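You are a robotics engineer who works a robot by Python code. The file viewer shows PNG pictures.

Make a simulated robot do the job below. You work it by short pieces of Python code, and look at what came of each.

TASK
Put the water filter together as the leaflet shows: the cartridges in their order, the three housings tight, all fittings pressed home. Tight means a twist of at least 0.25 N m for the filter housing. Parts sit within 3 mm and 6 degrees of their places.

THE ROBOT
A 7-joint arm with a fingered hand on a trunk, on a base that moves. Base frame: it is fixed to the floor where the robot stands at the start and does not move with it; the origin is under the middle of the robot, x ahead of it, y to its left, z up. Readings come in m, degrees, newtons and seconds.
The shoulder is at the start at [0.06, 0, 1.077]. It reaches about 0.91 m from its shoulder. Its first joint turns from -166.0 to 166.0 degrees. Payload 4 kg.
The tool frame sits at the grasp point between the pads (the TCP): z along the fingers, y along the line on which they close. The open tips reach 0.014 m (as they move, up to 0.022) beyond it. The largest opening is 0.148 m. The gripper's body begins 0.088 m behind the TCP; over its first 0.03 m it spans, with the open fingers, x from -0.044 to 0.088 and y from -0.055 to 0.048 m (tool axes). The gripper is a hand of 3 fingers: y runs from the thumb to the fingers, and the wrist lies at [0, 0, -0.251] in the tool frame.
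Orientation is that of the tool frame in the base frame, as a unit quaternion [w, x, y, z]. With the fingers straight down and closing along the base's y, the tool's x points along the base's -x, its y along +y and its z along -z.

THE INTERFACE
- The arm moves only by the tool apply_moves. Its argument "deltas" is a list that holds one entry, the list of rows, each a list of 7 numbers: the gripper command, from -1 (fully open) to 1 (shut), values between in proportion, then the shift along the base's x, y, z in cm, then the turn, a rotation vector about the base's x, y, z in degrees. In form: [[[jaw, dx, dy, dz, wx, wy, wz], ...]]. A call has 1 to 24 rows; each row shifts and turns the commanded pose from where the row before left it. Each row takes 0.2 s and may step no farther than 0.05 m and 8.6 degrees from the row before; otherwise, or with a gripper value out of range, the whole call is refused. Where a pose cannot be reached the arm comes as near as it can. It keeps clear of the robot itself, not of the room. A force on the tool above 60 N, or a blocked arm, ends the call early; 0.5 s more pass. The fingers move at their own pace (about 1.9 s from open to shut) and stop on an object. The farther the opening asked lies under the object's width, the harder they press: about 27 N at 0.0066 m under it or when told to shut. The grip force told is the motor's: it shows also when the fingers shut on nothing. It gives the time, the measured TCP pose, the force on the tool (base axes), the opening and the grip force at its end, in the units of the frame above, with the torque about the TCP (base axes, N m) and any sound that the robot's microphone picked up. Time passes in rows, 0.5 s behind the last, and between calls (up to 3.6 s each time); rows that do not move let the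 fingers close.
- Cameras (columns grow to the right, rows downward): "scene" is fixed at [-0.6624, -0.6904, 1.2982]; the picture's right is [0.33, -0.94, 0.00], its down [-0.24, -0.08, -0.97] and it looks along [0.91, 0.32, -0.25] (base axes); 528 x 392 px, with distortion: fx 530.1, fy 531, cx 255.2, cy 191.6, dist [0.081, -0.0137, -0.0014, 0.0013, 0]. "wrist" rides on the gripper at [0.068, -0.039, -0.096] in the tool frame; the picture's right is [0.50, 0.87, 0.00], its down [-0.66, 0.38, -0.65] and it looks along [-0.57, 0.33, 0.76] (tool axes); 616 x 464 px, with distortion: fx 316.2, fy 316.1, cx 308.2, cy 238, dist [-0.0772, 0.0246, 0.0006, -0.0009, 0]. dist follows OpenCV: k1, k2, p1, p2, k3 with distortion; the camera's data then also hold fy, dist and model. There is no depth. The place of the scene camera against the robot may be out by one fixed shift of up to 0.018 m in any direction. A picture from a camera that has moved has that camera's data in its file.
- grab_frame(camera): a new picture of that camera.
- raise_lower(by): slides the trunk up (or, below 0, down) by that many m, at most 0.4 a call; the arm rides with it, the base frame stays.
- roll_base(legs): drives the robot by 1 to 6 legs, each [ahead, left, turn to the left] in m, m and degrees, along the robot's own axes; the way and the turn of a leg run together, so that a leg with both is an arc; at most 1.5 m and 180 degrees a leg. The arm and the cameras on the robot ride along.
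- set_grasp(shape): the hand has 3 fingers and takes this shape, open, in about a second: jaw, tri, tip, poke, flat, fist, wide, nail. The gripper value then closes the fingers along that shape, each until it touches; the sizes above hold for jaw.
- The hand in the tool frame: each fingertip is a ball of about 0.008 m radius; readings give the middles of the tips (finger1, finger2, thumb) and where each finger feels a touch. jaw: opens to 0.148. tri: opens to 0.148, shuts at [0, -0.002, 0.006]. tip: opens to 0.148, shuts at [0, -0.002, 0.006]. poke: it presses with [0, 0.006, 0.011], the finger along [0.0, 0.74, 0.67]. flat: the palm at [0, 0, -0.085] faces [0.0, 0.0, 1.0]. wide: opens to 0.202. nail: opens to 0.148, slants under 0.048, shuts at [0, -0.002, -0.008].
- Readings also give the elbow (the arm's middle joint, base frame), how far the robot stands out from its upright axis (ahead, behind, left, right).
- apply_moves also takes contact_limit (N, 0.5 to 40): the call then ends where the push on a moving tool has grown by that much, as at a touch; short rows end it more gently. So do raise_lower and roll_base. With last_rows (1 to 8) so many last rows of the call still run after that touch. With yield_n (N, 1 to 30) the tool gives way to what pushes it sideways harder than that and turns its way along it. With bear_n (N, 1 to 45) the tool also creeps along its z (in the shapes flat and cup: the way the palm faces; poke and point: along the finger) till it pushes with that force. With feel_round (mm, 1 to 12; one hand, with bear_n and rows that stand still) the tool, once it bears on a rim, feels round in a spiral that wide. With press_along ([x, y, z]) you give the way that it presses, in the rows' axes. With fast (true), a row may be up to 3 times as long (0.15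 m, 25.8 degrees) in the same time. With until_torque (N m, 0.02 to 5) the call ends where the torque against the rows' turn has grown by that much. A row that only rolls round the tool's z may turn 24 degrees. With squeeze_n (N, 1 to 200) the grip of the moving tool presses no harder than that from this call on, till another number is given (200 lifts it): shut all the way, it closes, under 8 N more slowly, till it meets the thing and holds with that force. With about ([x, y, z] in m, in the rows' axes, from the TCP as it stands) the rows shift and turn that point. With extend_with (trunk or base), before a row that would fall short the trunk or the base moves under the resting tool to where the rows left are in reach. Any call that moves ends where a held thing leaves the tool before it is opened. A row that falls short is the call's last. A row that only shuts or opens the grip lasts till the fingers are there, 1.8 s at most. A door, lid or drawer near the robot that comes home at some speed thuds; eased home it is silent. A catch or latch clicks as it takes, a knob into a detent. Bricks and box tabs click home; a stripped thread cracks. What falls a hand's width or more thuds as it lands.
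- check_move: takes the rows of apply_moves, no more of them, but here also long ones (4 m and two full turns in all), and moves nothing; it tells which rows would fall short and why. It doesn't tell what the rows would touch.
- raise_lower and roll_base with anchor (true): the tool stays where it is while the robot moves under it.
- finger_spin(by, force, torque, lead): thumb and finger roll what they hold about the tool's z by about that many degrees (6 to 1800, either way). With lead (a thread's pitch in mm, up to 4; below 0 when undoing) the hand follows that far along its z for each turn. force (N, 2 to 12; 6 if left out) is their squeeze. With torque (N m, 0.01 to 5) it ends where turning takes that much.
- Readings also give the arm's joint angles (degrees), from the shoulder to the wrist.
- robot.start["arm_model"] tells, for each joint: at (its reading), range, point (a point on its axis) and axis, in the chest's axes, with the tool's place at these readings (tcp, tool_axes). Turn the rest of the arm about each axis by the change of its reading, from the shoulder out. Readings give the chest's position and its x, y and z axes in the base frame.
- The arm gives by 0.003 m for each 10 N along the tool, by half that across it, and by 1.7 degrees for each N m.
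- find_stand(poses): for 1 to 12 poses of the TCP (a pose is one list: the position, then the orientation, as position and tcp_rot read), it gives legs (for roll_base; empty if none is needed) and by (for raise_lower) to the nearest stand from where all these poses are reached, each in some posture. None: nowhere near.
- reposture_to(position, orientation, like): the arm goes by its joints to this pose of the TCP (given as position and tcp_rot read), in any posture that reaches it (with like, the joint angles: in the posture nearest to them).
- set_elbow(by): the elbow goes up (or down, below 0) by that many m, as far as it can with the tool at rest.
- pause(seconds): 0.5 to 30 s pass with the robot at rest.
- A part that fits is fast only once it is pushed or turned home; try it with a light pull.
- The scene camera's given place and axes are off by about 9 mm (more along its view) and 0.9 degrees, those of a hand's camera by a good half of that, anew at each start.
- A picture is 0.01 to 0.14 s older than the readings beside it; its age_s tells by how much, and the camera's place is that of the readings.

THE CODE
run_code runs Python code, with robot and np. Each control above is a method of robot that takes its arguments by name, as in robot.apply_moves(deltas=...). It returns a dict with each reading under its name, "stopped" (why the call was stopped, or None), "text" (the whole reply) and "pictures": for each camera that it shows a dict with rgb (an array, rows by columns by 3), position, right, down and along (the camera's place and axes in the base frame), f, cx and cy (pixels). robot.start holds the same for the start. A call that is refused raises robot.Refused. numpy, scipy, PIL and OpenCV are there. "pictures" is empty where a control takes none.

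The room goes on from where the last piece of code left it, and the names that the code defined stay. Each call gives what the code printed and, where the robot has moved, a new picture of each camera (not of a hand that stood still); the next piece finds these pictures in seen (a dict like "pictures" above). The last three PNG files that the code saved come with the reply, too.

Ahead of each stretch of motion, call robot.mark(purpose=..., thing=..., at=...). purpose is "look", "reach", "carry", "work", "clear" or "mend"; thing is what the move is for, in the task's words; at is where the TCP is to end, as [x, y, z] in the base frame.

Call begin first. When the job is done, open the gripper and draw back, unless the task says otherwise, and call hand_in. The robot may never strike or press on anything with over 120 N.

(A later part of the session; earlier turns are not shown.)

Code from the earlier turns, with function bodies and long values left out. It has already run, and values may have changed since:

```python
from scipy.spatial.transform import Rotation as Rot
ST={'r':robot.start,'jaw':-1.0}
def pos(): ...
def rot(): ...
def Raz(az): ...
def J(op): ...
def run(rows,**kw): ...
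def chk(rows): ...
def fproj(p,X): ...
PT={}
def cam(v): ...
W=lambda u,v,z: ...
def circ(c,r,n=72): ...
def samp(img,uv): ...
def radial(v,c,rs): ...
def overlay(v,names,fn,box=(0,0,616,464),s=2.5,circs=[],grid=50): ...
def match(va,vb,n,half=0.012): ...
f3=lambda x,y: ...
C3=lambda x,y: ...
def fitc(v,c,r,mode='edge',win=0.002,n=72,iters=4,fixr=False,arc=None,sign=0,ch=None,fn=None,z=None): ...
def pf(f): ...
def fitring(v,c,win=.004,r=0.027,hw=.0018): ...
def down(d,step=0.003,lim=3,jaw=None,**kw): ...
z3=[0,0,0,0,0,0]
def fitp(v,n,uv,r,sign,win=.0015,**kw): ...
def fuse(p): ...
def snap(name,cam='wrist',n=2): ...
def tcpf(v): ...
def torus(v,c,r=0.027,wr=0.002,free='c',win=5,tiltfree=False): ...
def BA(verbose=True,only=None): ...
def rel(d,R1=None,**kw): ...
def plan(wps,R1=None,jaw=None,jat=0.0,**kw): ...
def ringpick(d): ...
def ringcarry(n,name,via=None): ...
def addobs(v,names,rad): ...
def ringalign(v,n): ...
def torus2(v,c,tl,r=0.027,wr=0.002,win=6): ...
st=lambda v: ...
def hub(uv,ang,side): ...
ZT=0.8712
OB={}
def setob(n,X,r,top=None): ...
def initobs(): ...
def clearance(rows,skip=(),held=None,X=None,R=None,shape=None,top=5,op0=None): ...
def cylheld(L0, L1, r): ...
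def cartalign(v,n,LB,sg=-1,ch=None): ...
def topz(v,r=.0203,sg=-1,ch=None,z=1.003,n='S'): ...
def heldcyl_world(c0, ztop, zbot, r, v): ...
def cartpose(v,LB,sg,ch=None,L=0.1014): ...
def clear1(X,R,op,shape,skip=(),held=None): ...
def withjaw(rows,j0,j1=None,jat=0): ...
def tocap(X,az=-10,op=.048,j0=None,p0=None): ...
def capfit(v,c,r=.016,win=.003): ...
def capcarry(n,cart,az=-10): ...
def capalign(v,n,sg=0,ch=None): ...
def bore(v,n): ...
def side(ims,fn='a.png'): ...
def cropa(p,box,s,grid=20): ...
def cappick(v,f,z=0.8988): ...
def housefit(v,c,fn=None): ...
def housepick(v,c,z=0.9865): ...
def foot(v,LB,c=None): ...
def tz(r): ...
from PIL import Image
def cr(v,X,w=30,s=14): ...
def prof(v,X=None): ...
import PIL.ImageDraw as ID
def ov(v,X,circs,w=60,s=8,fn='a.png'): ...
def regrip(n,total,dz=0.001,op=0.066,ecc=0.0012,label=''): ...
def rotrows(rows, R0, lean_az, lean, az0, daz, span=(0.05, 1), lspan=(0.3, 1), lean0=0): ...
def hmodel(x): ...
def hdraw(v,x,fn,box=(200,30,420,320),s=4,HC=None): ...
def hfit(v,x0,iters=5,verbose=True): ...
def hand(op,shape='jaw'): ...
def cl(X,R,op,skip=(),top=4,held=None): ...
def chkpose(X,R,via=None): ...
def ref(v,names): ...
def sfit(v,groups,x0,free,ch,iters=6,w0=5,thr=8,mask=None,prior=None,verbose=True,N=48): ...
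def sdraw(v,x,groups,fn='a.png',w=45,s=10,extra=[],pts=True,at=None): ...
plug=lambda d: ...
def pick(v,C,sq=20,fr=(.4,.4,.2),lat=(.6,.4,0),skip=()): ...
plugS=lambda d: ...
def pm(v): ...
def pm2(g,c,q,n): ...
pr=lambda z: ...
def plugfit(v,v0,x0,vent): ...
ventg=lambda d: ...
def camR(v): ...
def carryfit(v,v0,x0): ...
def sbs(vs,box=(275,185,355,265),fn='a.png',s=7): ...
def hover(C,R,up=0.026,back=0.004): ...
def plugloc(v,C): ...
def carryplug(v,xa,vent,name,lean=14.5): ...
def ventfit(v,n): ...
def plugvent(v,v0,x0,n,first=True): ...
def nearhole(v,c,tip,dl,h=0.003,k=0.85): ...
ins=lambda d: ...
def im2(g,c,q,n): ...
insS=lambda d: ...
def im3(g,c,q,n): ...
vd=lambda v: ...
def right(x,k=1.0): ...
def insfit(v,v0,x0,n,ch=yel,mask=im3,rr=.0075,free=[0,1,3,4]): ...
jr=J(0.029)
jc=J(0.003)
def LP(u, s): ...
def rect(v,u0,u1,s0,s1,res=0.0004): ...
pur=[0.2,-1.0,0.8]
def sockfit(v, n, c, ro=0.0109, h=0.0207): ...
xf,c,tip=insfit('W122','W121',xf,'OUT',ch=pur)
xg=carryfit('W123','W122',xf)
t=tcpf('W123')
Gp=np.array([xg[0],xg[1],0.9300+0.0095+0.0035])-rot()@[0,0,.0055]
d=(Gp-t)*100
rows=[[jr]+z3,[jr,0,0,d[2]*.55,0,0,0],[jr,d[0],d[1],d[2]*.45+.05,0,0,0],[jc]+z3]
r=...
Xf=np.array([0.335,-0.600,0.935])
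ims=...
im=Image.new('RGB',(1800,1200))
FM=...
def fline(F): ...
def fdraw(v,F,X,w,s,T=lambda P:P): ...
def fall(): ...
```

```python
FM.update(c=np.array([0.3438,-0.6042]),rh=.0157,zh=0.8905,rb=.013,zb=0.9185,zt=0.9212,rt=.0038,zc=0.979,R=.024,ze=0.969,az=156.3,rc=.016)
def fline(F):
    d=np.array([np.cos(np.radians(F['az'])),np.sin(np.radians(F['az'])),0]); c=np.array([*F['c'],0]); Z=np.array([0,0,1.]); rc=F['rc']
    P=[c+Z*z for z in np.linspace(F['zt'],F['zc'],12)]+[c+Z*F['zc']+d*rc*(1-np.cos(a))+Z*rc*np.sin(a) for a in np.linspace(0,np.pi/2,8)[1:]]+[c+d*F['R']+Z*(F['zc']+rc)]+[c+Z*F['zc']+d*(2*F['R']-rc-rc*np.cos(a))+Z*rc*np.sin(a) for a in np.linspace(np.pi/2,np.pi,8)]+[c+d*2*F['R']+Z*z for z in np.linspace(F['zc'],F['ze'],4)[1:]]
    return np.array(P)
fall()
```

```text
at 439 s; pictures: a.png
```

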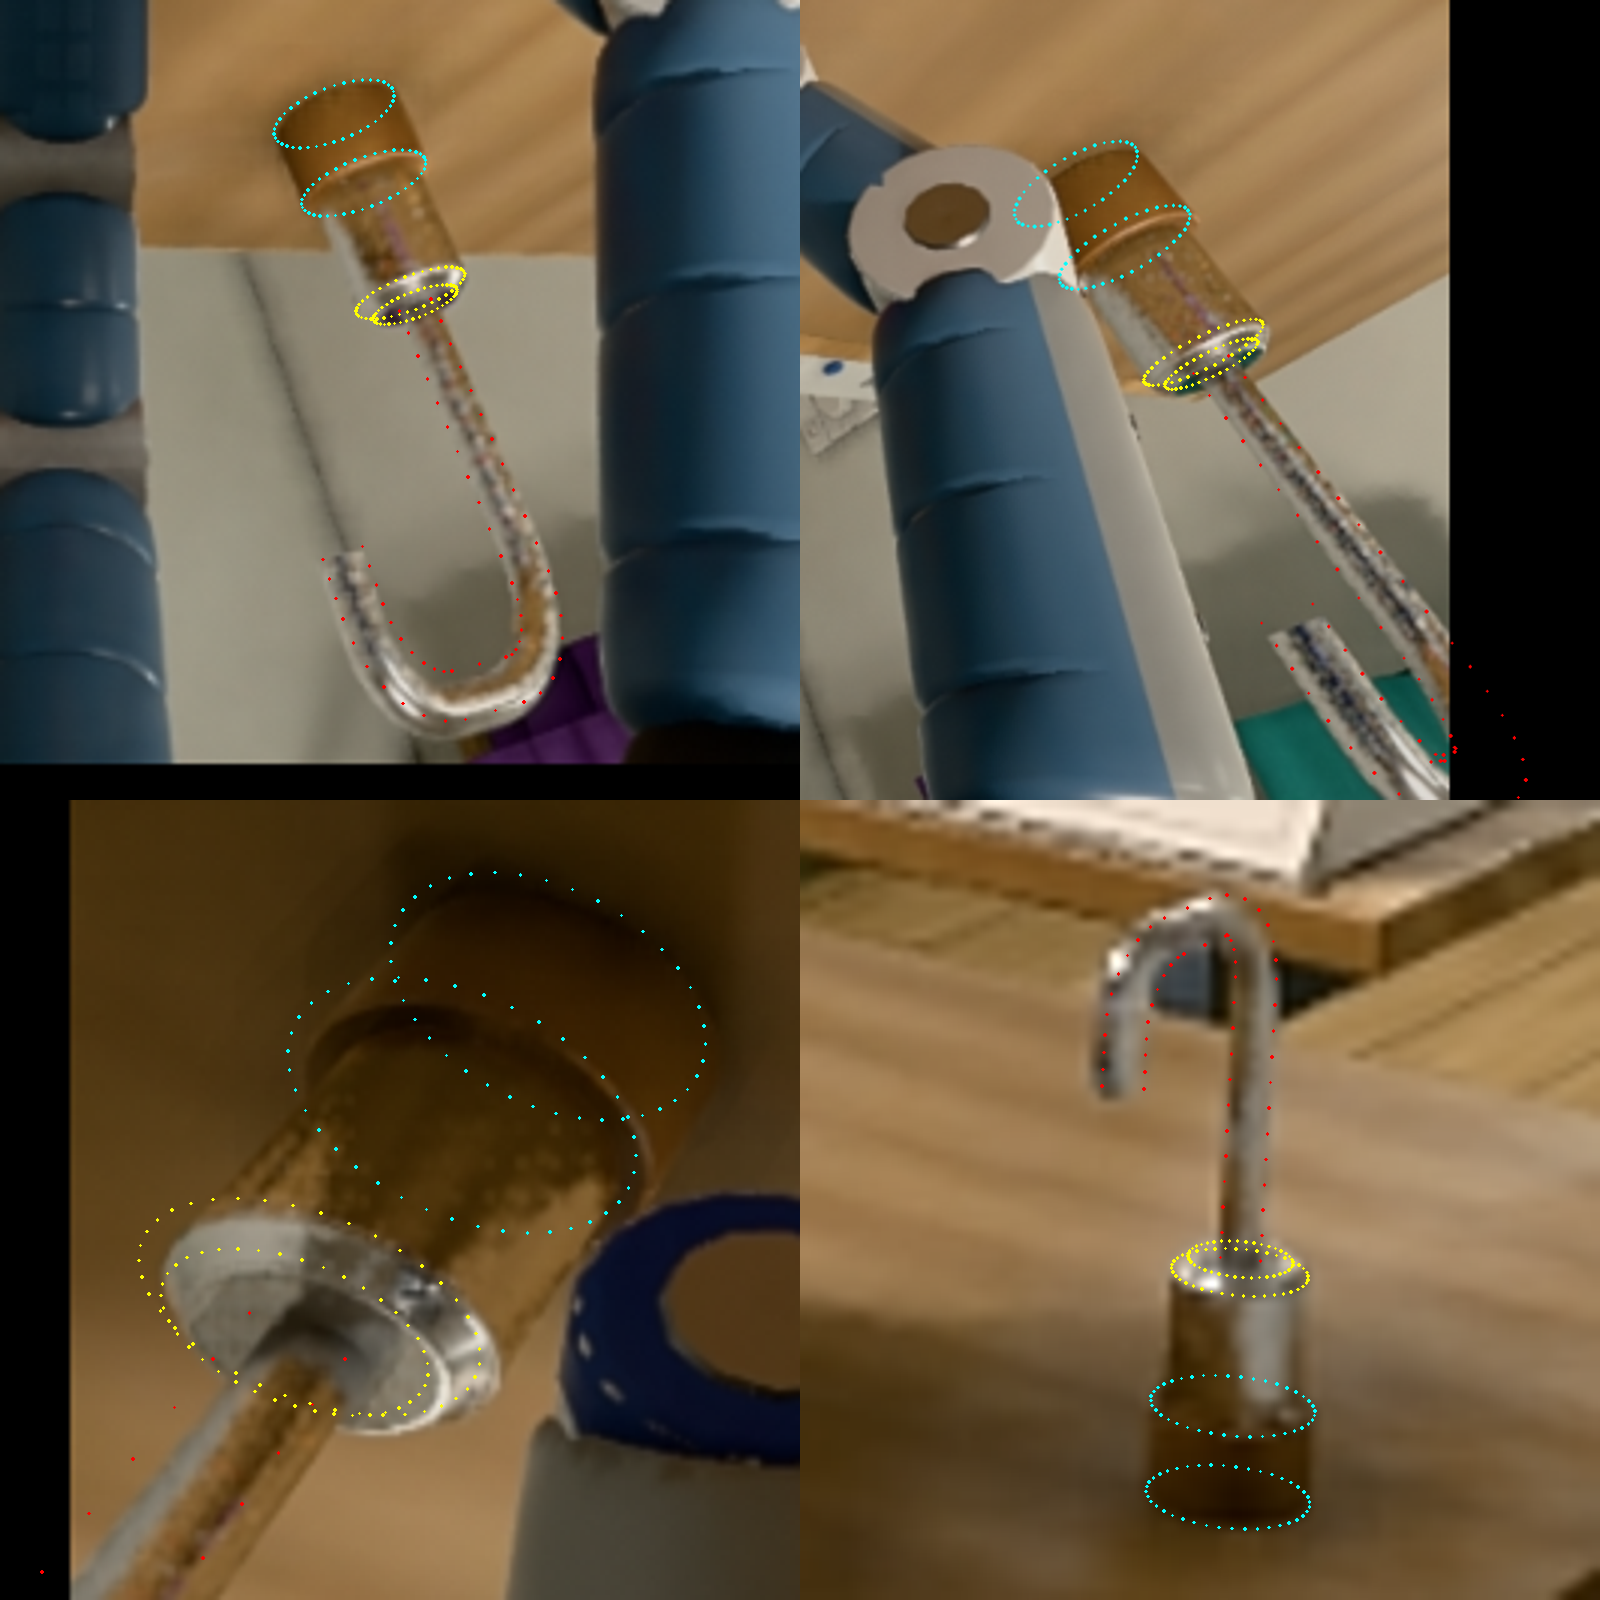

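```python
FM.update(c=np.array([0.3445,-0.6033]),rb=.0128,zc=0.981)
for k in range(6): OB.pop('spout%d'%k,None)
OB.pop('faucet',None); setob('OUT',PT['OUT'],0.0115,0.930)
def fsph(F,shift=(0,0,0)):
    L=fline(F); L=np.concatenate([L[:-1]*(1-t)+L[1:]*t for t in (0,.5)]); return L+shift
def fclear(X,R,op,shift=(0,0,0),body=True):
    S,L=hand(op,'jaw'); P=X+S[:,:3]@R.T; Q=fsph(FM,shift)
    D=np.linalg.norm(P[:,None]-Q[None],axis=2)-S[:,3:4]-FM['rt']; i=np.unravel_index(D.argmin(),D.shape); best=(D.min(),L[i[0]])
    if body:
        c=np.array([*FM['c'],0])+shift; dr=np.linalg.norm(P[:,:2]-c[:2],axis=1)-FM['rb']; dz=P[:,2]-(FM['zt']+shift[2]); d=np.hypot(np.maximum(dr,0),np.maximum(dz,0))-S[:,3]
        if d.min()<best[0]: best=(d.min(),'body/'+L[d.argmin()])
    return best
def fpath(rows,X,R,op0,shift=(0,0,0)):
    X=np.array(X,float); op=op0; best=(1,'',0)
    for i,r_ in enumerate(rows):
        want=(1-r_[0])*.074
        for s in range(4):
            X=X+np.array(r_[1:4])/400; R=Rot.from_rotvec(np.radians(r_[4:7])/4).as_matrix()@R; op+=np.clip(want-op,-.0035,.0035); d,l=fclear(X,R,op,shift)
            if d<best[0]: best=(d,l,i+1)
    print('tap clearance %.0f mm (%s, row %d)'%(best[0]*1000,best[1],best[2])); return best[0]
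Gf=np.array([*FM['c'],0.9205]); sh=np.array([*(PT['OUT'][:2]-FM['c']),0.930-0.890])
for az in (-12,-6,-1,4,10,16):
    R=Raz(az)
    a=min(fclear(Gf+[0,0,z],R,.052) for z in np.linspace(0.008,.1,12)); b=min(fclear(Gf+[0,0,z],R,.04) for z in np.linspace(0.008,.1,12))
    print(az,'down .052: %.0f %s'%(a[0]*1000,a[1]),'| up .04: %.0f %s'%(b[0]*1000,b[1]),'| placed',cl(Gf+sh,R,.022,('OUT',),1),'| open',min(clear1(Gf+sh+[0,0,z],R,.04,'jaw')['orange'] for z in np.linspace(0,.1,11)))
for z in (0.9205,0.97,1.02): print(z,chkpose([*FM['c'],z],Raz(0),[(pos()+[0,-.03,.06],rot())]).split('\n')[0])
```

```text
-12 down .052: 12 body/f1tip | up .04: 6 body/thtip | placed orange 3 (f1prox) | open (np.float64(0.0016765301115906558), 'f1prox')
-6 down .052: 10 f1tip | up .04: 6 f1tip | placed orange 8 (f1prox) | open (np.float64(0.007460539717898354), 'f1prox')
-1 down .052: 8 f1tip | up .04: 4 f1tip | placed orange 12 (f1prox) | open (np.float64(0.012307135427047804), 'f1prox')
4 down .052: 5 f1tip | up .04: 2 f1tip | placed orange 17 (f1prox) | open (np.float64(0.01687648977276543), 'f1prox')
10 down .052: 2 f1tip | up .04: -0 f1tip | placed orange 22 (f1prox) | open (np.float64(0.021830192935164642), 'f1prox')
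16 down .052: -1 f1tip | up .04: -3 f1tip | placed orange 23 (f2prox) | open (np.float64(0.02289328475004357), 'palm')
0.9205 every row is in reach
0.97 every row is in reach
1.02 every row is in reach
at 439 s; pictures: scene, wrist
```

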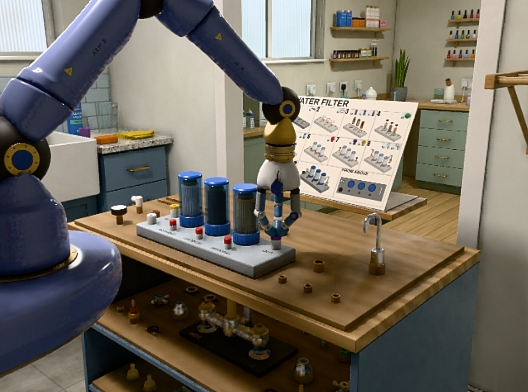

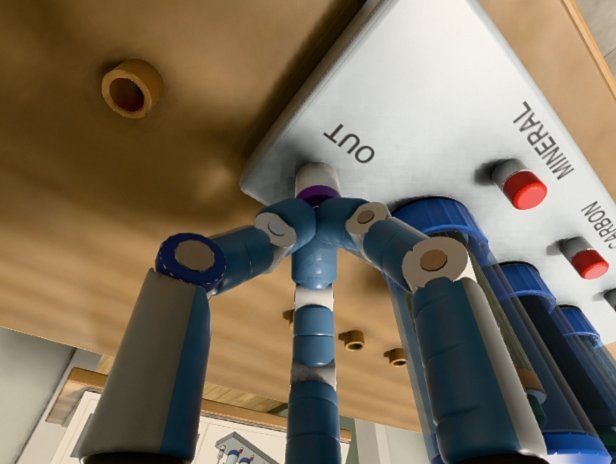

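```python
RF=Raz(-3); jf=J(0.060); jl=J(0.014)
X0=pos()-[0,0,0.012]; ease=[[jl,0,0,0.8,0,0,0],[jl,0,0,1.0,0,0,0]]; X1=X0+[0,0,0.018]
Hv=np.array([*FM['c'],0.950])
rows=plan([X1+[-0.003,-0.035,0.045],[0.343,-0.52,1.035],[*FM['c'],1.04],Hv],p0=X1,R1=RF,v=0.035,rad=0.022,rotspan=(0.15,0.55))
rows=withjaw(rows,jl,jf,0.15); print(len(rows),chk(ease+rows)); m=clearance(rows,X=X1,op0=.014); m2=fpath(rows,X1,rot(),.014); print(np.round(rows,2))
```

```text
11 every row is in reach
clearance mm: OUT 9 (f1tip, row 1), orange 21 (palm, row 1), plate 37 (thtip, row 1), colM 50 (f1tip, row 1), table 64 (f1tip, row 11)
tap clearance 11 mm (f1tip, row 9)
[[ 0.81 -0.06 -0.73  0.94 -0.    0.   -0.  ]
 [ 0.19 -0.13 -1.57  2.01 -0.    0.   -0.  ]
 [ 0.19  0.06 -2.6   2.16 -0.34  0.45 -3.26]
 [ 0.19  0.34 -3.07  1.42 -0.47  0.63 -4.53]
 [ 0.19  0.34 -3.11  1.34 -0.47  0.63 -4.53]
 [ 0.19  0.16 -3.33  0.6  -0.45  0.6  -4.35]
 [ 0.19  0.06 -3.39  0.2  -0.    0.   -0.  ]
 [ 0.19  0.04 -2.41 -1.71 -0.    0.   -0.  ]
 [ 0.19  0.   -0.02 -3.4  -0.    0.   -0.  ]
 [ 0.19  0.    0.   -2.55 -0.    0.   -0.  ]
 [ 0.19  0.    0.   -1.19 -0.    0.   -0.  ]]
at 439 s; pictures: scene, wrist
```

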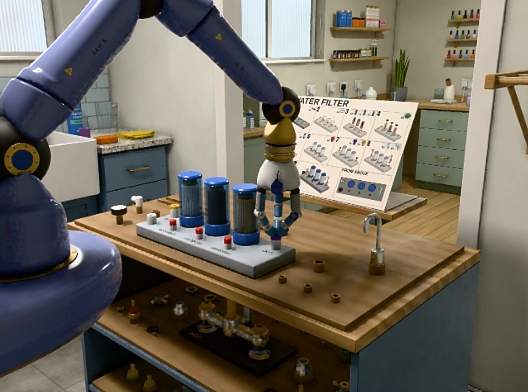

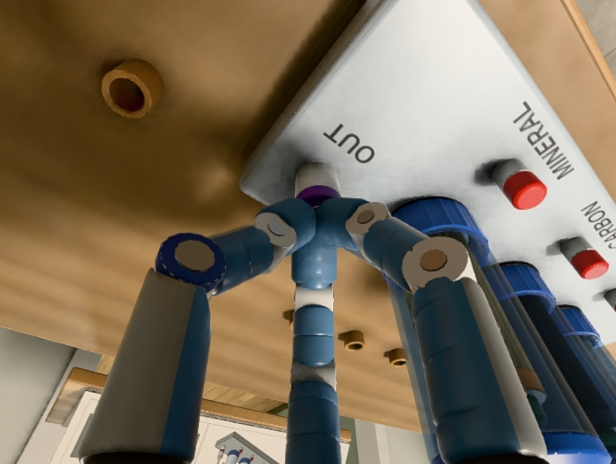

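```python
Hv=np.array([*FM['c'],1.026])
rows=plan([X1+[-0.003,-0.035,0.045],[0.343,-0.52,1.032],Hv],p0=X1,R1=RF,v=0.04,rad=0.04,rotspan=(0.2,0.8))
rows=withjaw(rows,jl,jf,0.2); print(len(rows),chk(ease+rows)); m=clearance(rows,X=X1,op0=.014); m2=fpath(rows,X1,rot(),.014)
robot.mark(purpose='clear',thing='purple insert',at=X1.tolist()); r=run(ease); print(X1)
dX=X1-pos(); 
if abs(dX[2])>0.002: rows[1][3]+=dX[2]*50; rows[2][3]+=dX[2]*50
robot.mark(purpose='reach',thing='tap',at=Gf.tolist()); r=run(rows)
snap('W126',n=4); print(tcpf('W126'),Hv)
fdraw('W126',FM,[0.335,-0.6,0.95],110,5).save('a.png')
```

```text
8 every row is in reach
clearance mm: OUT 9 (f1tip, row 1), orange 21 (palm, row 1), plate 37 (thtip, row 1), colM 50 (f1tip, row 1), table 68 (thtip, row 1)
tap clearance 13 mm (thtip, row 6)
t 440.3 pos [0.3354, -0.3988, 0.9522] az 13.8 tilt 3.0 F [-0.3, 0.3, -0.1] T [0.01, -0.02, -0.04] op 0.015 gf 0.1 stopped None
    fingertips: [[0.0154, 0.0079, 0.0065], [-0.0134, 0.0074, 0.0058], [-0.0005, -0.0153, 0.0056]]
    joint angles: [5.9, 36.0, -15.7, 99.6, 16.8, 46.9, -127.6]
    joints allow a turn about the tool's z of: [330.0, -100.0]
[ 0.3364 -0.4011  0.9519]
t 442.3 pos [0.3424, -0.6003, 1.0251] az -3.1 tilt 0.7 F [0.7, 0.9, -0.3] T [0.05, -0.02, 0.0] op 0.0597 gf 0.1 stopped None
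    fingertips: [[0.0325, 0.0183, 0.0059], [-0.0324, 0.0185, 0.0055], [0.0007, -0.0378, 0.0059]]
    joint angles: [23.7, 60.1, -19.0, 40.0, 16.8, 82.3, -116.3]
    joints allow a turn about the tool's z of: [300.0, -60.0]
[ 0.3425 -0.6004  1.0252] [ 0.3445 -0.6033  1.026 ]
at 442 s; pictures: scene, wrist, a.png
```

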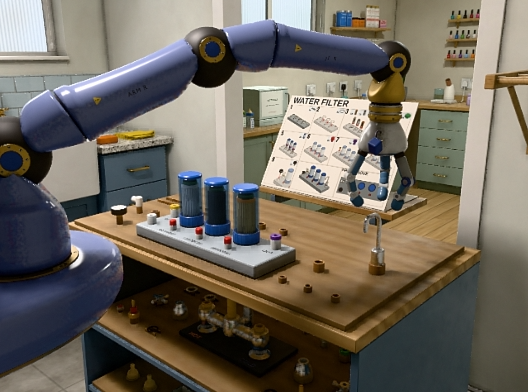

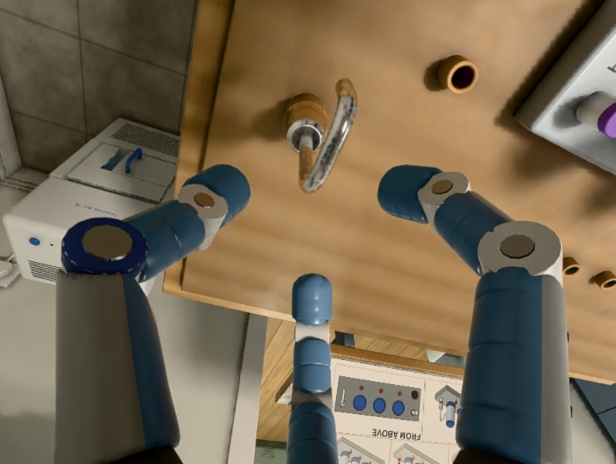

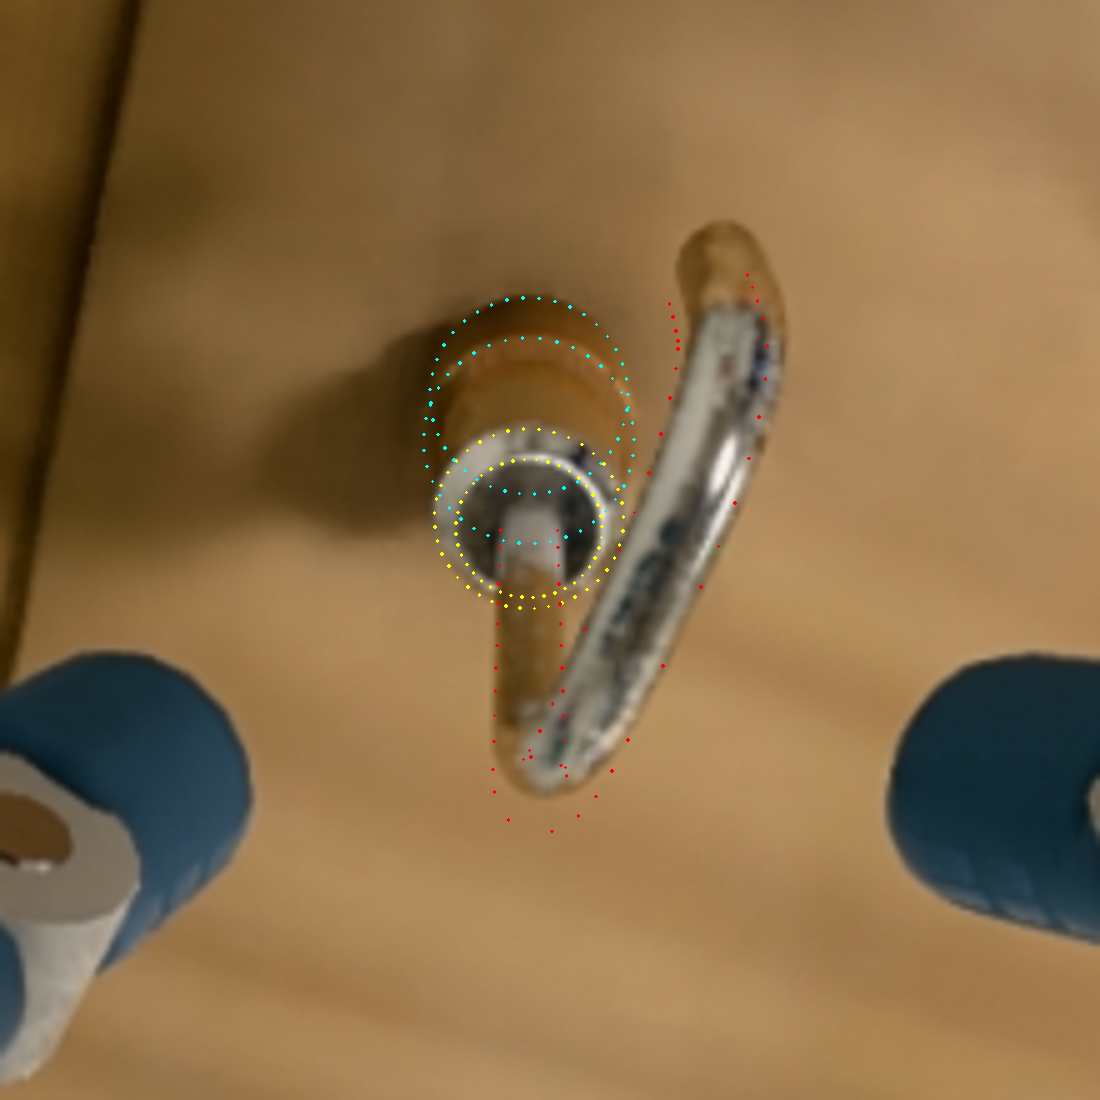

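```python
rows=[[jf,0.07,-0.09,-1.2,0,0,0],[jf,0,0,-2.4,0,0,0],[jf,0,0,-2.6,0,0,0],[jf,0,0,-2.2,0,0,0],[jf,0,0,-1.1,0,0,0]]
rows[3][0]=rows[4][0]=J(0.044)
fpath(rows,pos(),rot(),.06)
r=run(rows)
snap('W127',n=4); print(tcpf('W127'))
fdraw('W127',FM,[0.34,-0.6,0.925],110,5).save('a.png')
```

```text
tap clearance 7 mm (body/f2tip, row 5)
t 443.7 pos [0.3464, -0.6018, 0.9306] az -3.1 tilt 0.6 F [0.0, 0.8, -0.1] T [-0.02, -0.01, -0.03] op 0.0456 gf 0.0 stopped None
    fingertips: [[0.0258, 0.0148, 0.0049], [-0.0262, 0.0147, 0.005], [-0.0001, -0.0292, 0.006]]
    joint angles: [22.3, 65.6, -20.2, 46.4, 19.8, 71.0, -118.2]
    joints allow a turn about the tool's z of: [300.0, -60.0]
[ 0.3456 -0.6018  0.9307]
at 444 s; pictures: scene, wrist, a.png
```

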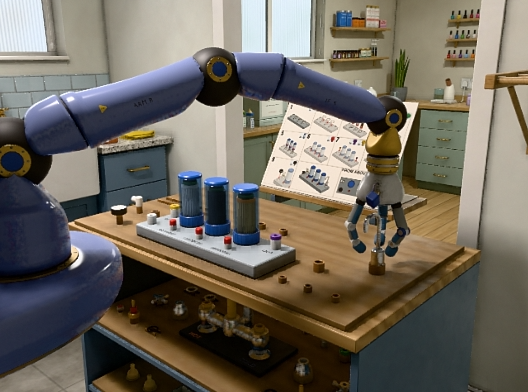

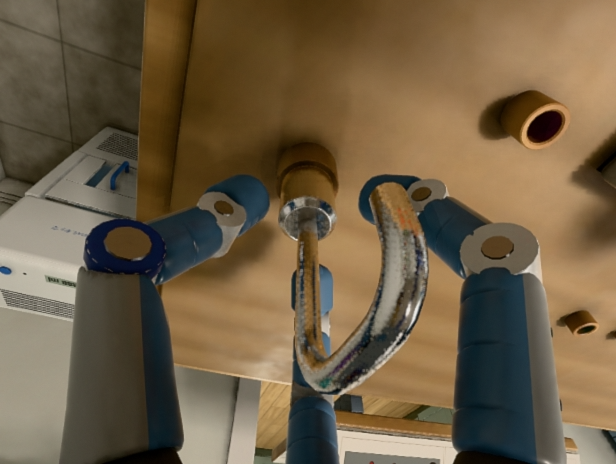

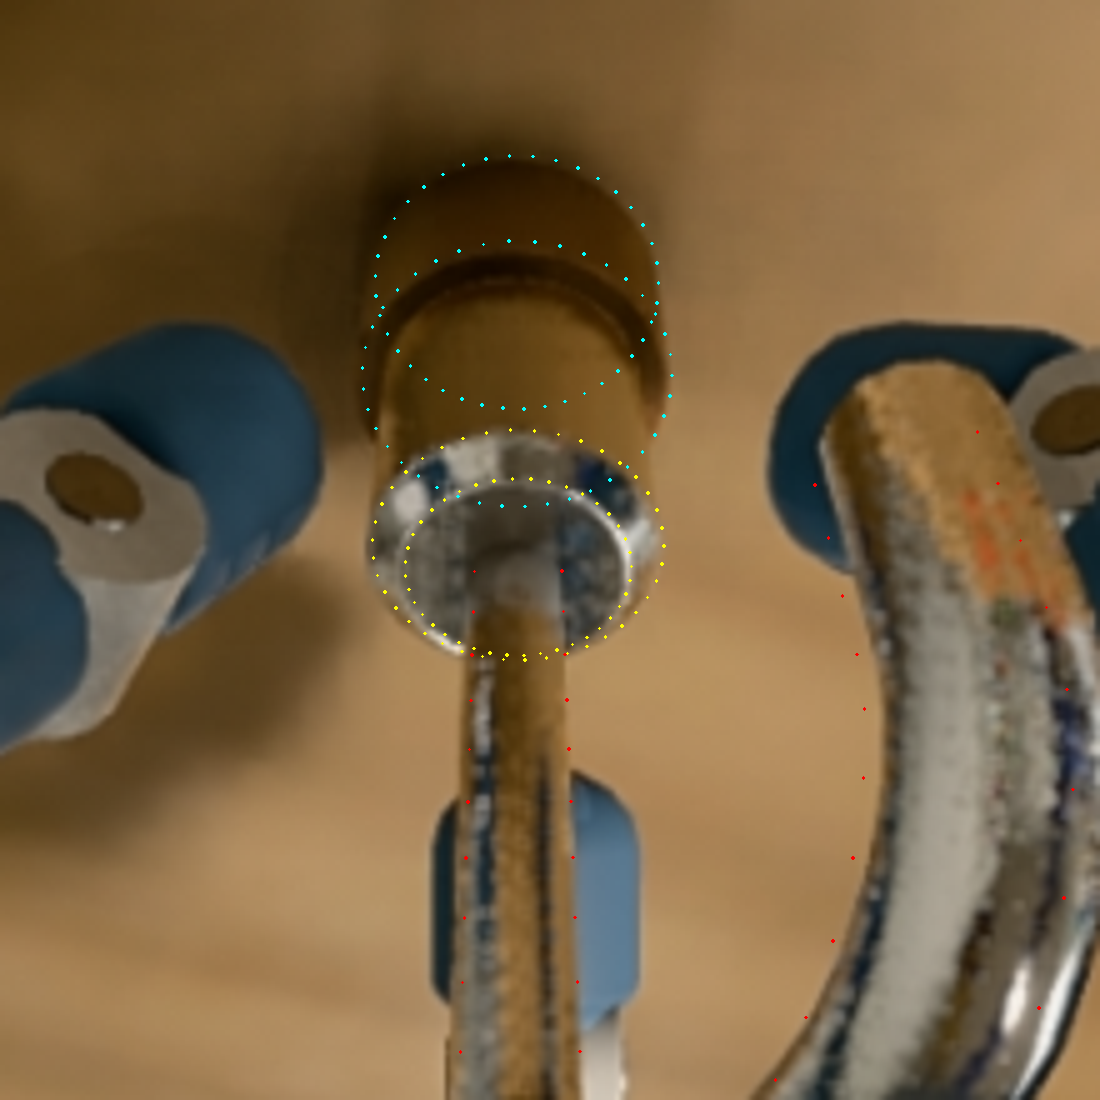

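```python
j=ST['jaw']
r=run([[j,-0.09,-0.16,-0.4,0,0,0],[j,-0.04,-0.08,-0.35,0,0,0],[j,0,0,-0.27,0,0,0]],contact_limit=3)
snap('W128',n=4); print(tcpf('W128'))
if not r['stopped']:
    r=run([[1]+z3],squeeze_n=20); snap('W129',n=4); print(tcpf('W129'))
    a=fdraw('W128',FM,[0.34,-0.6,0.92],100,4); b=fdraw('W129',FM,[0.34,-0.6,0.92],100,4)
    im=Image.new('RGB',(1600,800)); im.paste(a,(0,0)); im.paste(b,(800,0)); im.save('a.png')
```

```text
t 444.8 pos [0.3437, -0.6046, 0.9218] az -3.1 tilt 0.6 F [-0.1, -0.1, -0.5] T [-0.02, 0.01, 0.0] op 0.0422 gf 0.0 stopped None
    fingertips: [[0.0256, 0.015, 0.0058], [-0.0263, 0.0157, 0.0065], [0.0001, -0.0295, 0.0053]]
    joint angles: [22.7, 66.8, -20.0, 45.6, 19.8, 70.5, -118.3]
    joints allow a turn about the tool's z of: [300.0, -60.0]
[ 0.344  -0.6046  0.9218]
t 446.6 pos [0.3434, -0.605, 0.9213] az -3.1 tilt 0.6 F [-0.1, 0.2, -0.3] T [-0.01, -0.01, -0.03] op 0.0198 gf 14.3 stopped None
    mean force: [-0.35, -0.21, 0.05]
    fingertips: [[0.0157, 0.0091, 0.0062], [-0.0152, 0.0086, 0.0057], [0.0, -0.017, 0.0062]]
    touch: [[0.0123, 0.0067, 0.006], [-0.0111, 0.0069, 0.0059], [0.0001, -0.0109, 0.006]]
    joint angles: [22.7, 66.9, -20.0, 45.5, 19.8, 70.5, -118.3]
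    joints allow a turn about the tool's z of: [300.0, -60.0]
[ 0.3438 -0.6051  0.9213]
at 447 s; pictures: scene, wrist, a.png
```

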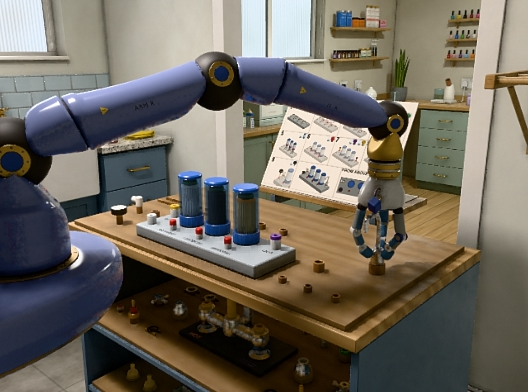

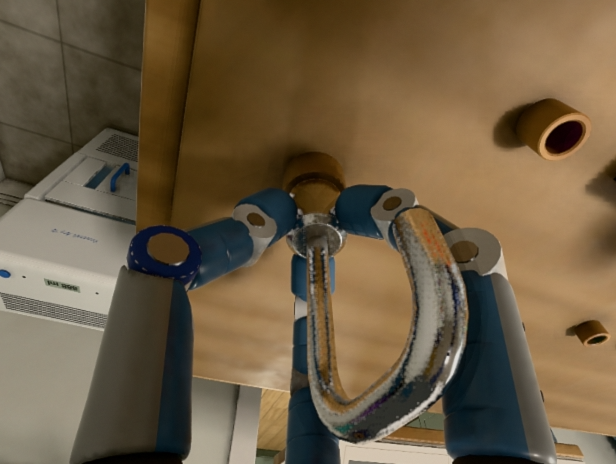

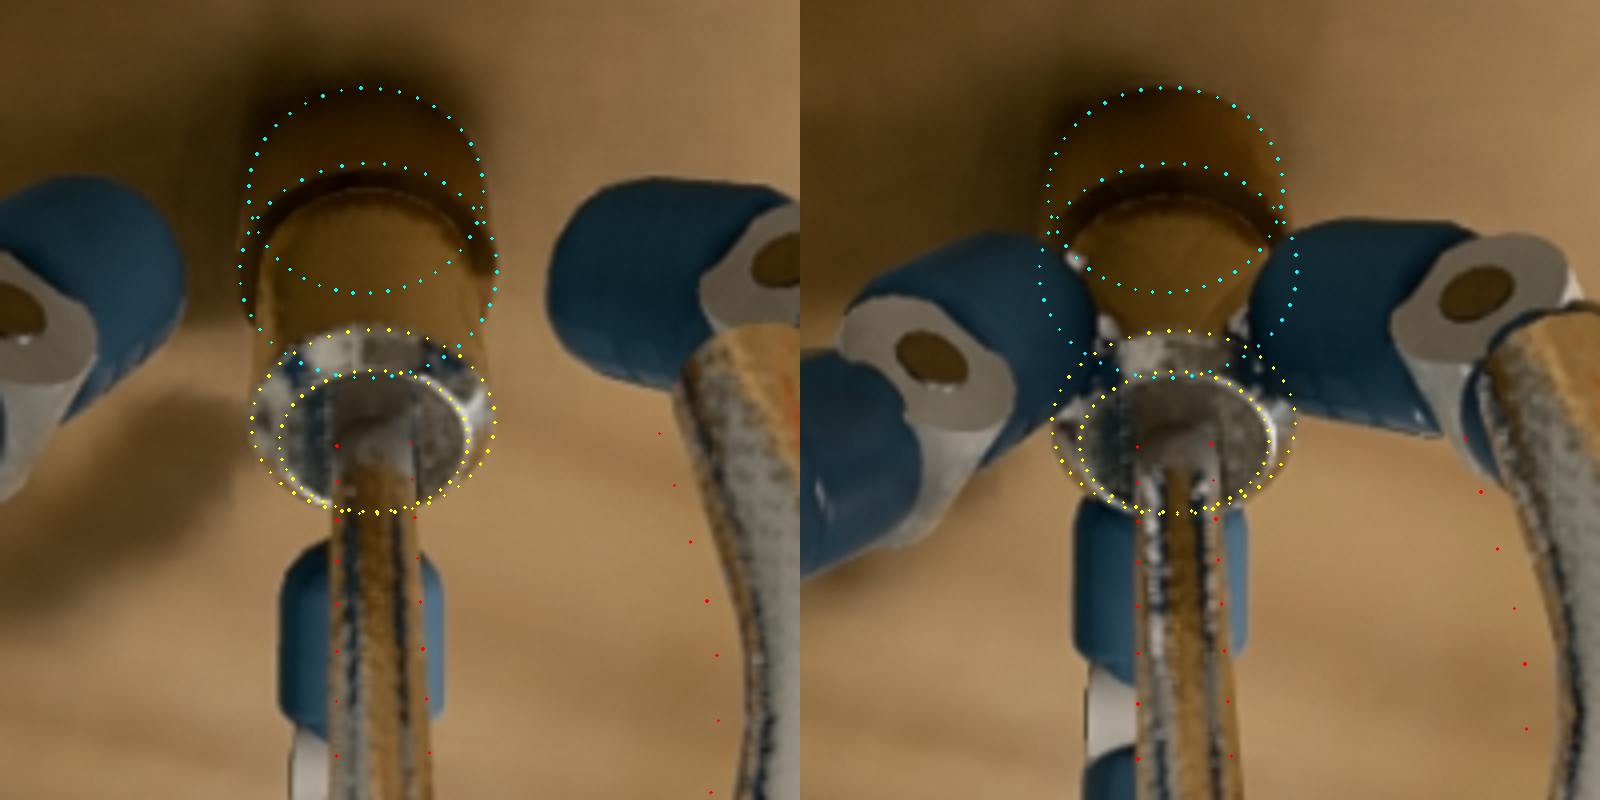

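```python
FM.update(zh=0.8918)
t=tcpf('W129'); off=np.array([*FM['c'],0.8918])-t; X0=pos(); print(off)
Hv=np.array([*PT['OUT'][:2],0.930+0.027])+[0.0,0.0,0]-off
lift=[[1,0,0,0.5,0,0,0],[1,0,0,1.0,0,0,0],[1,0,0,1.4,0,0,0]]; X1=X0+[0,0,0.029]
rows=lift+withjaw(plan([X1+[0.0,0.006,0.03],[0.338,-0.47,Hv[2]+0.012],Hv+[0,-0.015,0.006],Hv],p0=X1,v=0.035,rad=0.025),1); print(len(rows),chk(rows))
held=np.r_[heldcyl_world(FM['c'],0.921,0.8918,0.013,'W129'),heldcyl_world(FM['c'],0.8918,0.872,0.005,'W129'),np.c_[(fsph(FM)-t)@rot(),np.full(len(fsph(FM)),.004)]]
clearance(rows[3:],held=held,X=X1)
robot.mark(purpose='carry',thing='tap',at=(Hv-[0,0,0.027]).tolist())
r=run(rows)
snap('W130',n=4); print(tcpf('W130'),Hv)
sbs(['W128','W129','W130'],box=(255,120,485,460),s=2)
sbs(['W129','W130'],box=(265,140,365,270),s=7,fn='b.png')
```

```text
[ 0.0007  0.0018 -0.0295]
12 every row is in reach
clearance mm: OUT 7 (held, row 9), orange 12 (f1prox, row 9), table 33 (held, row 1), plate 35 (held, row 9), colM 53 (held, row 9)
t 449.4 pos [0.335, -0.3988, 0.9854] az -3.1 tilt 0.5 F [-0.1, 0.1, -0.6] T [0.03, 0.01, 0.03] op 0.0204 gf 19.8 stopped None
    fingertips: [[0.0157, 0.0091, 0.0062], [-0.0145, 0.0091, 0.0049], [0.0002, -0.0158, 0.0052]]
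    touch: [[0.0127, 0.0063, 0.0063], [-0.0109, 0.0069, 0.0049], [-0.0004, -0.0115, 0.0044]]
    joint angles: [0.4, 33.3, -21.3, 98.2, 15.2, 51.6, -108.6]
    joints allow a turn about the tool's z of: [320.0, -120.0]
[ 0.3347 -0.3989  0.9861] [ 0.3356 -0.4005  0.9865]
at 449 s; pictures: scene, wrist, a.png, b.png
```

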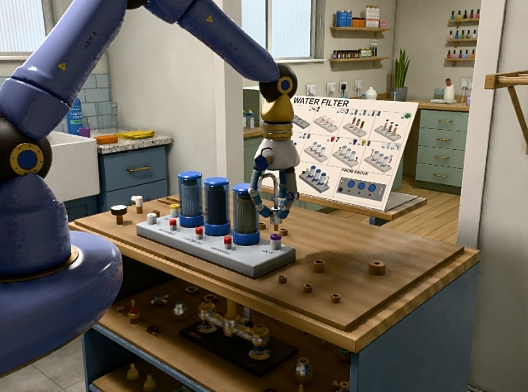

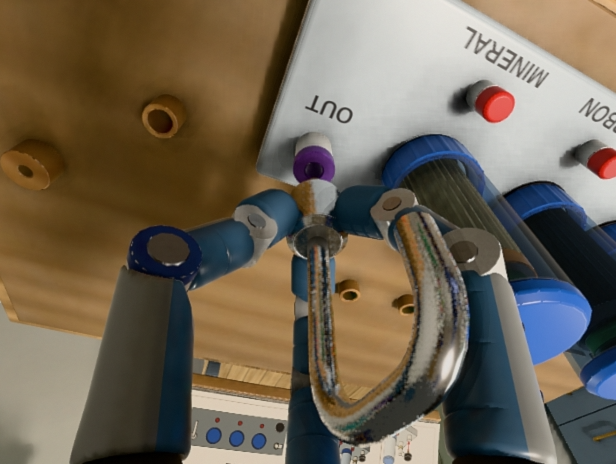

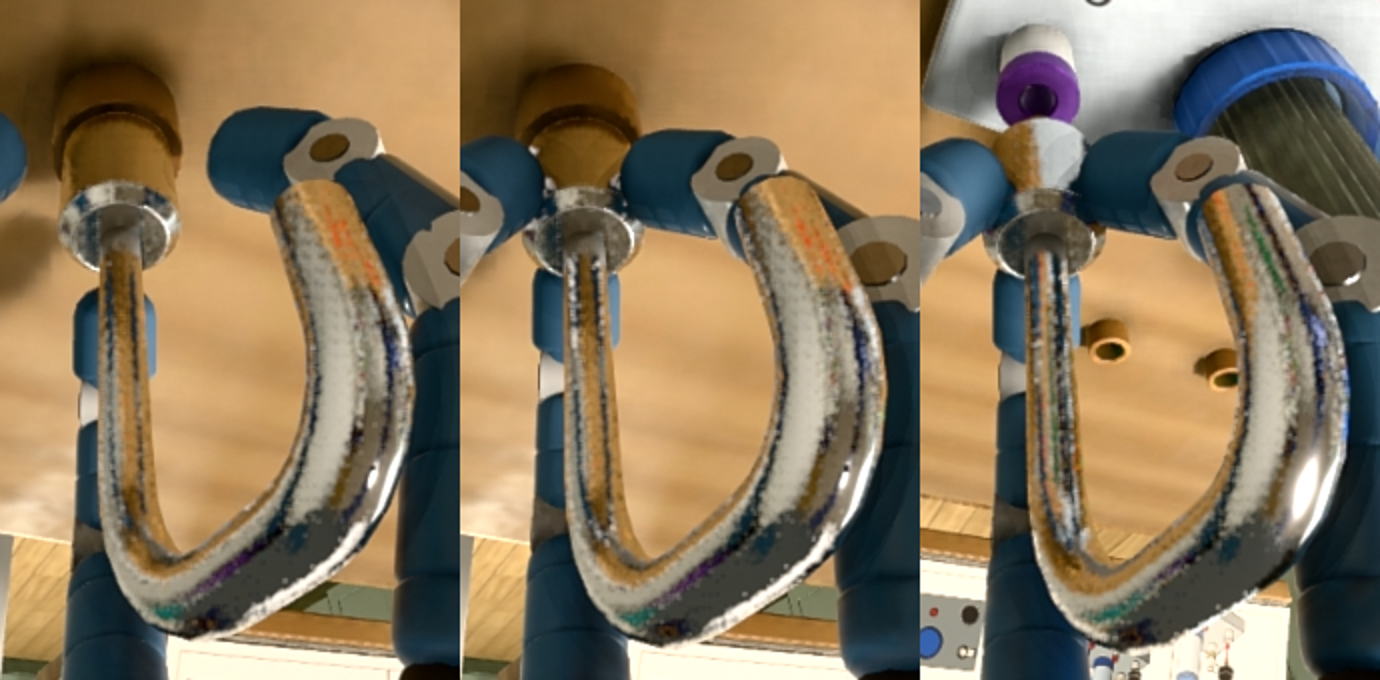

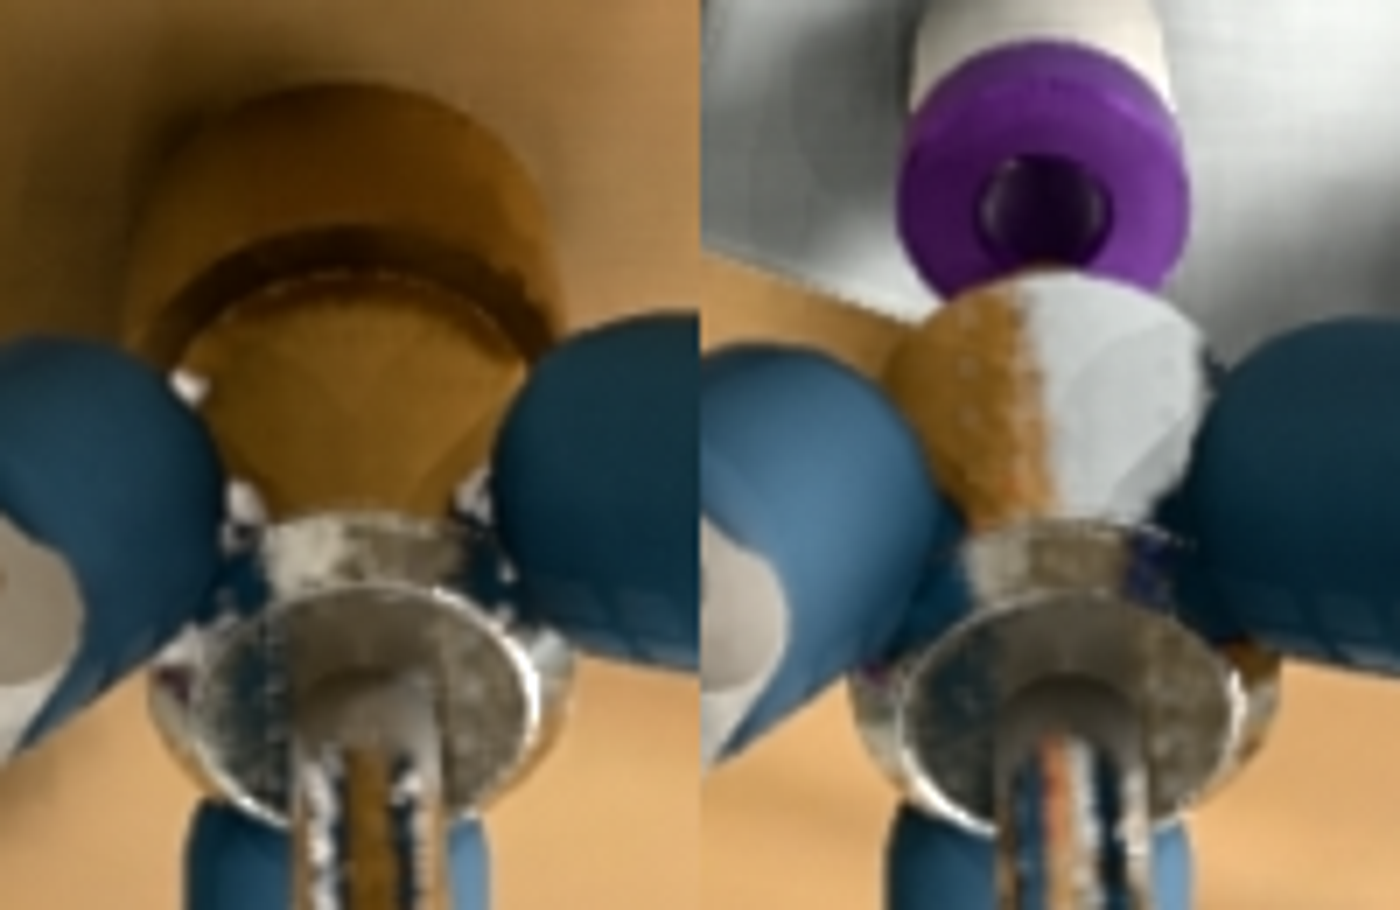

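```python
def arcfit(v,c,r,half=60,win=.0015,**kw):
    p=cam(v); dd=p['position']-np.array(c); az=np.degrees(np.arctan2(dd[1],dd[0]))
    return fitc(v,c,r,win=win,arc=(az-half,az+half),fixr=True,**kw)
def ringfit(v,c,r=.0099):
    # bright line of the chamfer's upper edge
    p=cam(v); g=p['f32'].mean(-1); best=None
    A=np.radians(np.r_[np.arange(20,161,4),np.arange(200,341,4)])
    from scipy.optimize import minimize
    f=lambda x:-samp(g,fproj(p,np.c_[x[0]+x[2]*np.cos(A),x[1]+x[2]*np.sin(A),np.full(len(A),c[2])])).mean()
    grid=[(f([c[0]+a,c[1]+b,r]),a,b) for a in np.linspace(-.002,.002,17) for b in np.linspace(-.002,.002,17)]; _,a,b=min(grid)
    so=minimize(lambda y:f(y/1000),np.array([c[0]+a,c[1]+b,r])*1000,method='Nelder-Mead',options=dict(initial_simplex=np.array([c[0]+a,c[1]+b,r])*1000+np.r_[np.zeros((1,3)),np.eye(3)*.2])); return np.array([so.x[0]/1000,so.x[1]/1000,c[2]]),so.x[2]
for v in ('W127','W128','W129'):
    b=arcfit(v,[*FM['c'],0.8918],.0128,sign=-1); h=arcfit(v,[*FM['c'],0.8918],.0157,sign=1); k=ringfit(v,[*FM['c'],0.9212])
    print(v,'body',pf(b),'| holder',None if h is None else pf(h),'| ring',np.round(k[0],4),round(k[1],2))
xb=carryfit('W130','W129',np.array([*FM['c'],0.8918,0,0])); print(xb)
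b=arcfit('W130',xb[:3]+[0,0,.0007],.0128,half=45,ch=[0,1,0],sign=-1); k=ringfit('W130',xb[:3]+[0,0,.0301]); print(pf(b),k)
pp=sfit('W130',ins,[*PT['OUT'][:2],0.9227,0,0,.0115,.0073],[0,1],pur,thr=5,mask=lambda g,c,q,n:n[1]<0.4)
bo=fitc('W130',[pp[0],pp[1],0.930],.0052,win=.001,sign=1,arc=(70,290)); print(pf(bo))
ov('W130',xb[:3]-[0,0,.01],[(b['c'],.0128,'yellow'),(b['c']-[0,0,.018],.004,'red'),(bo['c'],bo['r'],'cyan'),(k[0],k[1]/1000,'lime')],w=45,s=11)
```

```text
W127 body c [ 0.3445 -0.6037  0.8918] r 12.80 n 22 rms 0.09 uv [307.1 187.3] | holder c [ 0.3452 -0.6038  0.8918] r 15.70 n 22 rms 0.10 uv [307.  188.5] | ring [ 0.345  -0.6037  0.9212] 10.06
W128 body c [ 0.3438 -0.6034  0.8918] r 12.80 n 23 rms 0.09 uv [313.3 198.3] | holder c [ 0.3446 -0.6035  0.8918] r 15.70 n 21 rms 0.12 uv [313.3 199.6] | ring [ 0.3445 -0.6033  0.9212] 10.04
W129 body c [ 0.3447 -0.6033  0.8918] r 12.80 n 22 rms 0.12 uv [314.7 200.8] | holder c [ 0.3444 -0.6033  0.8918] r 15.70 n 19 rms 0.10 uv [314.7 200.3] | ring [ 0.3452 -0.603   0.9212] 10.07
[ 0.3354 -0.3971  0.9567  0.0005  0.0013]
c [ 0.3356 -0.3971  0.9574] r 12.80 n 15 rms 0.11 uv [314.7 201.6] (array([ 0.3363, -0.3966,  0.9868]), np.float64(9.975834586019172))
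W130 c [ 0.3342 -0.3972  0.9227] lean [0. 0.] dims mm [11.5  7.3] n 35 med 0.17 sd [0.07 0.06]
c [ 0.3341 -0.3972  0.93  ] r 5.64 n 38 rms 0.15 uv [313.4 170.7]
at 449 s; pictures: a.png
```

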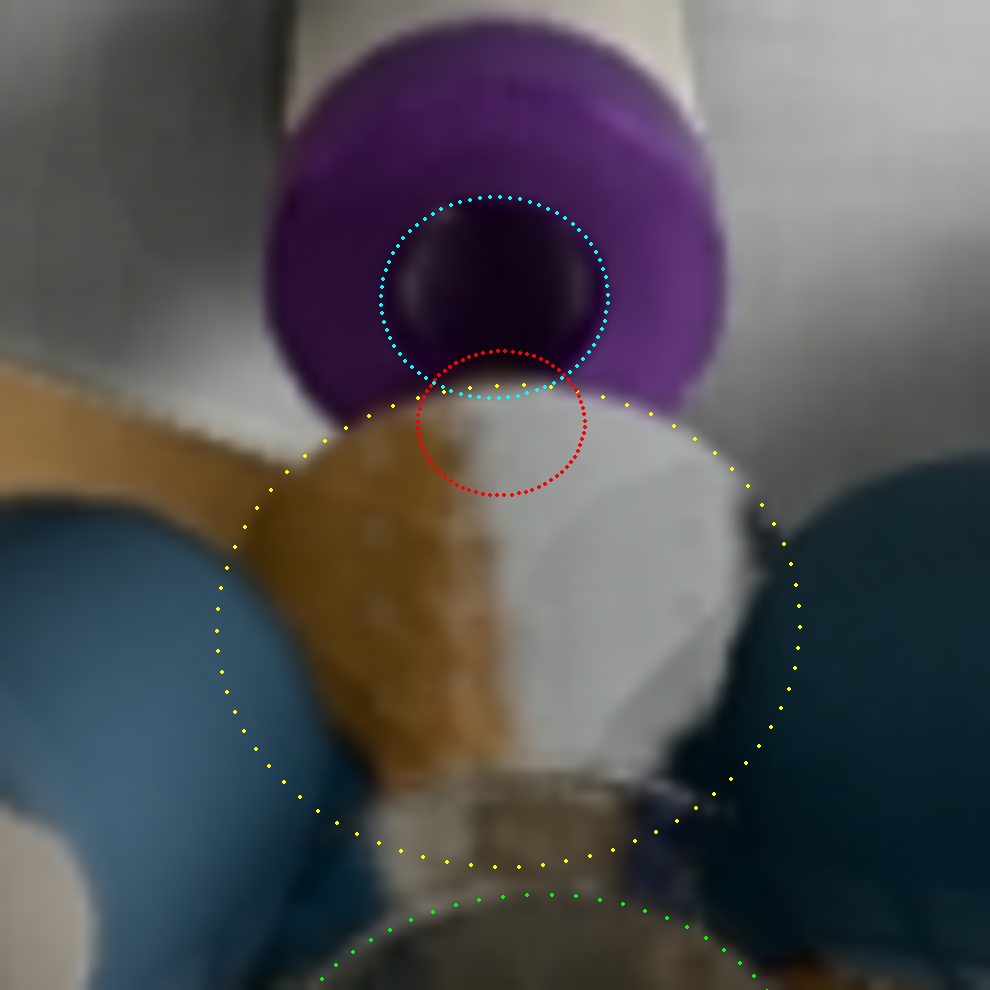

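```python
r=run([[1,-0.17,0.04,-0.35,0.25,0,0],[1,-0.06,0.0,-0.35,0.15,0,0]],about=[0.0015,0.0018,-0.045])
snap('W131',n=4)
def tapmeas(v,v0,z0):
    xb=carryfit(v,v0,np.array([*z0,0,0]))
    b=arcfit(v,xb[:3],.0128,half=45,ch=[0,1,0],sign=-1); k=ringfit(v,xb[:3]+[0,0,.0294]); print('body',pf(b),'ring',np.round(k[0],4))
    pp=sfit(v,ins,[*PT['OUT'][:2],0.9227,0,0,.0115,.0073],[0,1],pur,thr=5,mask=lambda g,c,q,n:n[1]<-0.1)
    print('bore - body mm',np.round((pp[:3]+[0,0,.0073]-b['c'])*1000,2),' bore - ring',np.round((pp[:2]-k[0][:2])*1000,2))
    ov(v,xb[:3]-[0,0,.01],[(b['c'],.0128,'yellow'),(b['c']+[.0007,0,-.016],.004,'red'),(pp[:3]+[0,0,.0073],.0055,'cyan'),(pp[:3],.0115,'cyan')],w=45,s=11); return b['c']
bc=tapmeas('W131','W130',b['c'])
```

```text
t 450.2 pos [0.335, -0.4005, 0.9804] az -3.0 tilt 1.1 F [-0.3, 0.4, -0.3] T [0.01, -0.04, -0.01] op 0.0203 gf 20.1 stopped None
    fingertips: [[0.0157, 0.0091, 0.0062], [-0.0145, 0.0091, 0.0049], [0.0002, -0.0158, 0.0052]]
    touch: [[0.0124, 0.0061, 0.0059], [-0.0114, 0.009, 0.0052], [-0.0004, -0.0107, 0.0053]]
    joint angles: [1.1, 34.1, -20.9, 98.1, 15.6, 51.4, -109.1]
    joints allow a turn about the tool's z of: [320.0, -120.0]
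body c [ 0.3355 -0.3986  0.9521] r 12.80 n 17 rms 0.12 uv [314.9 201.8] ring [ 0.3362 -0.3985  0.9815]
W131 c [ 0.3363 -0.3983  0.9227] lean [0. 0.] dims mm [11.5  7.3] n 26 med 0.13 sd [0.06 0.07]
bore - body mm [  0.79   0.36 -22.13]  bore - ring [0.12 0.17]
at 450 s; pictures: scene, wrist, a.png
```

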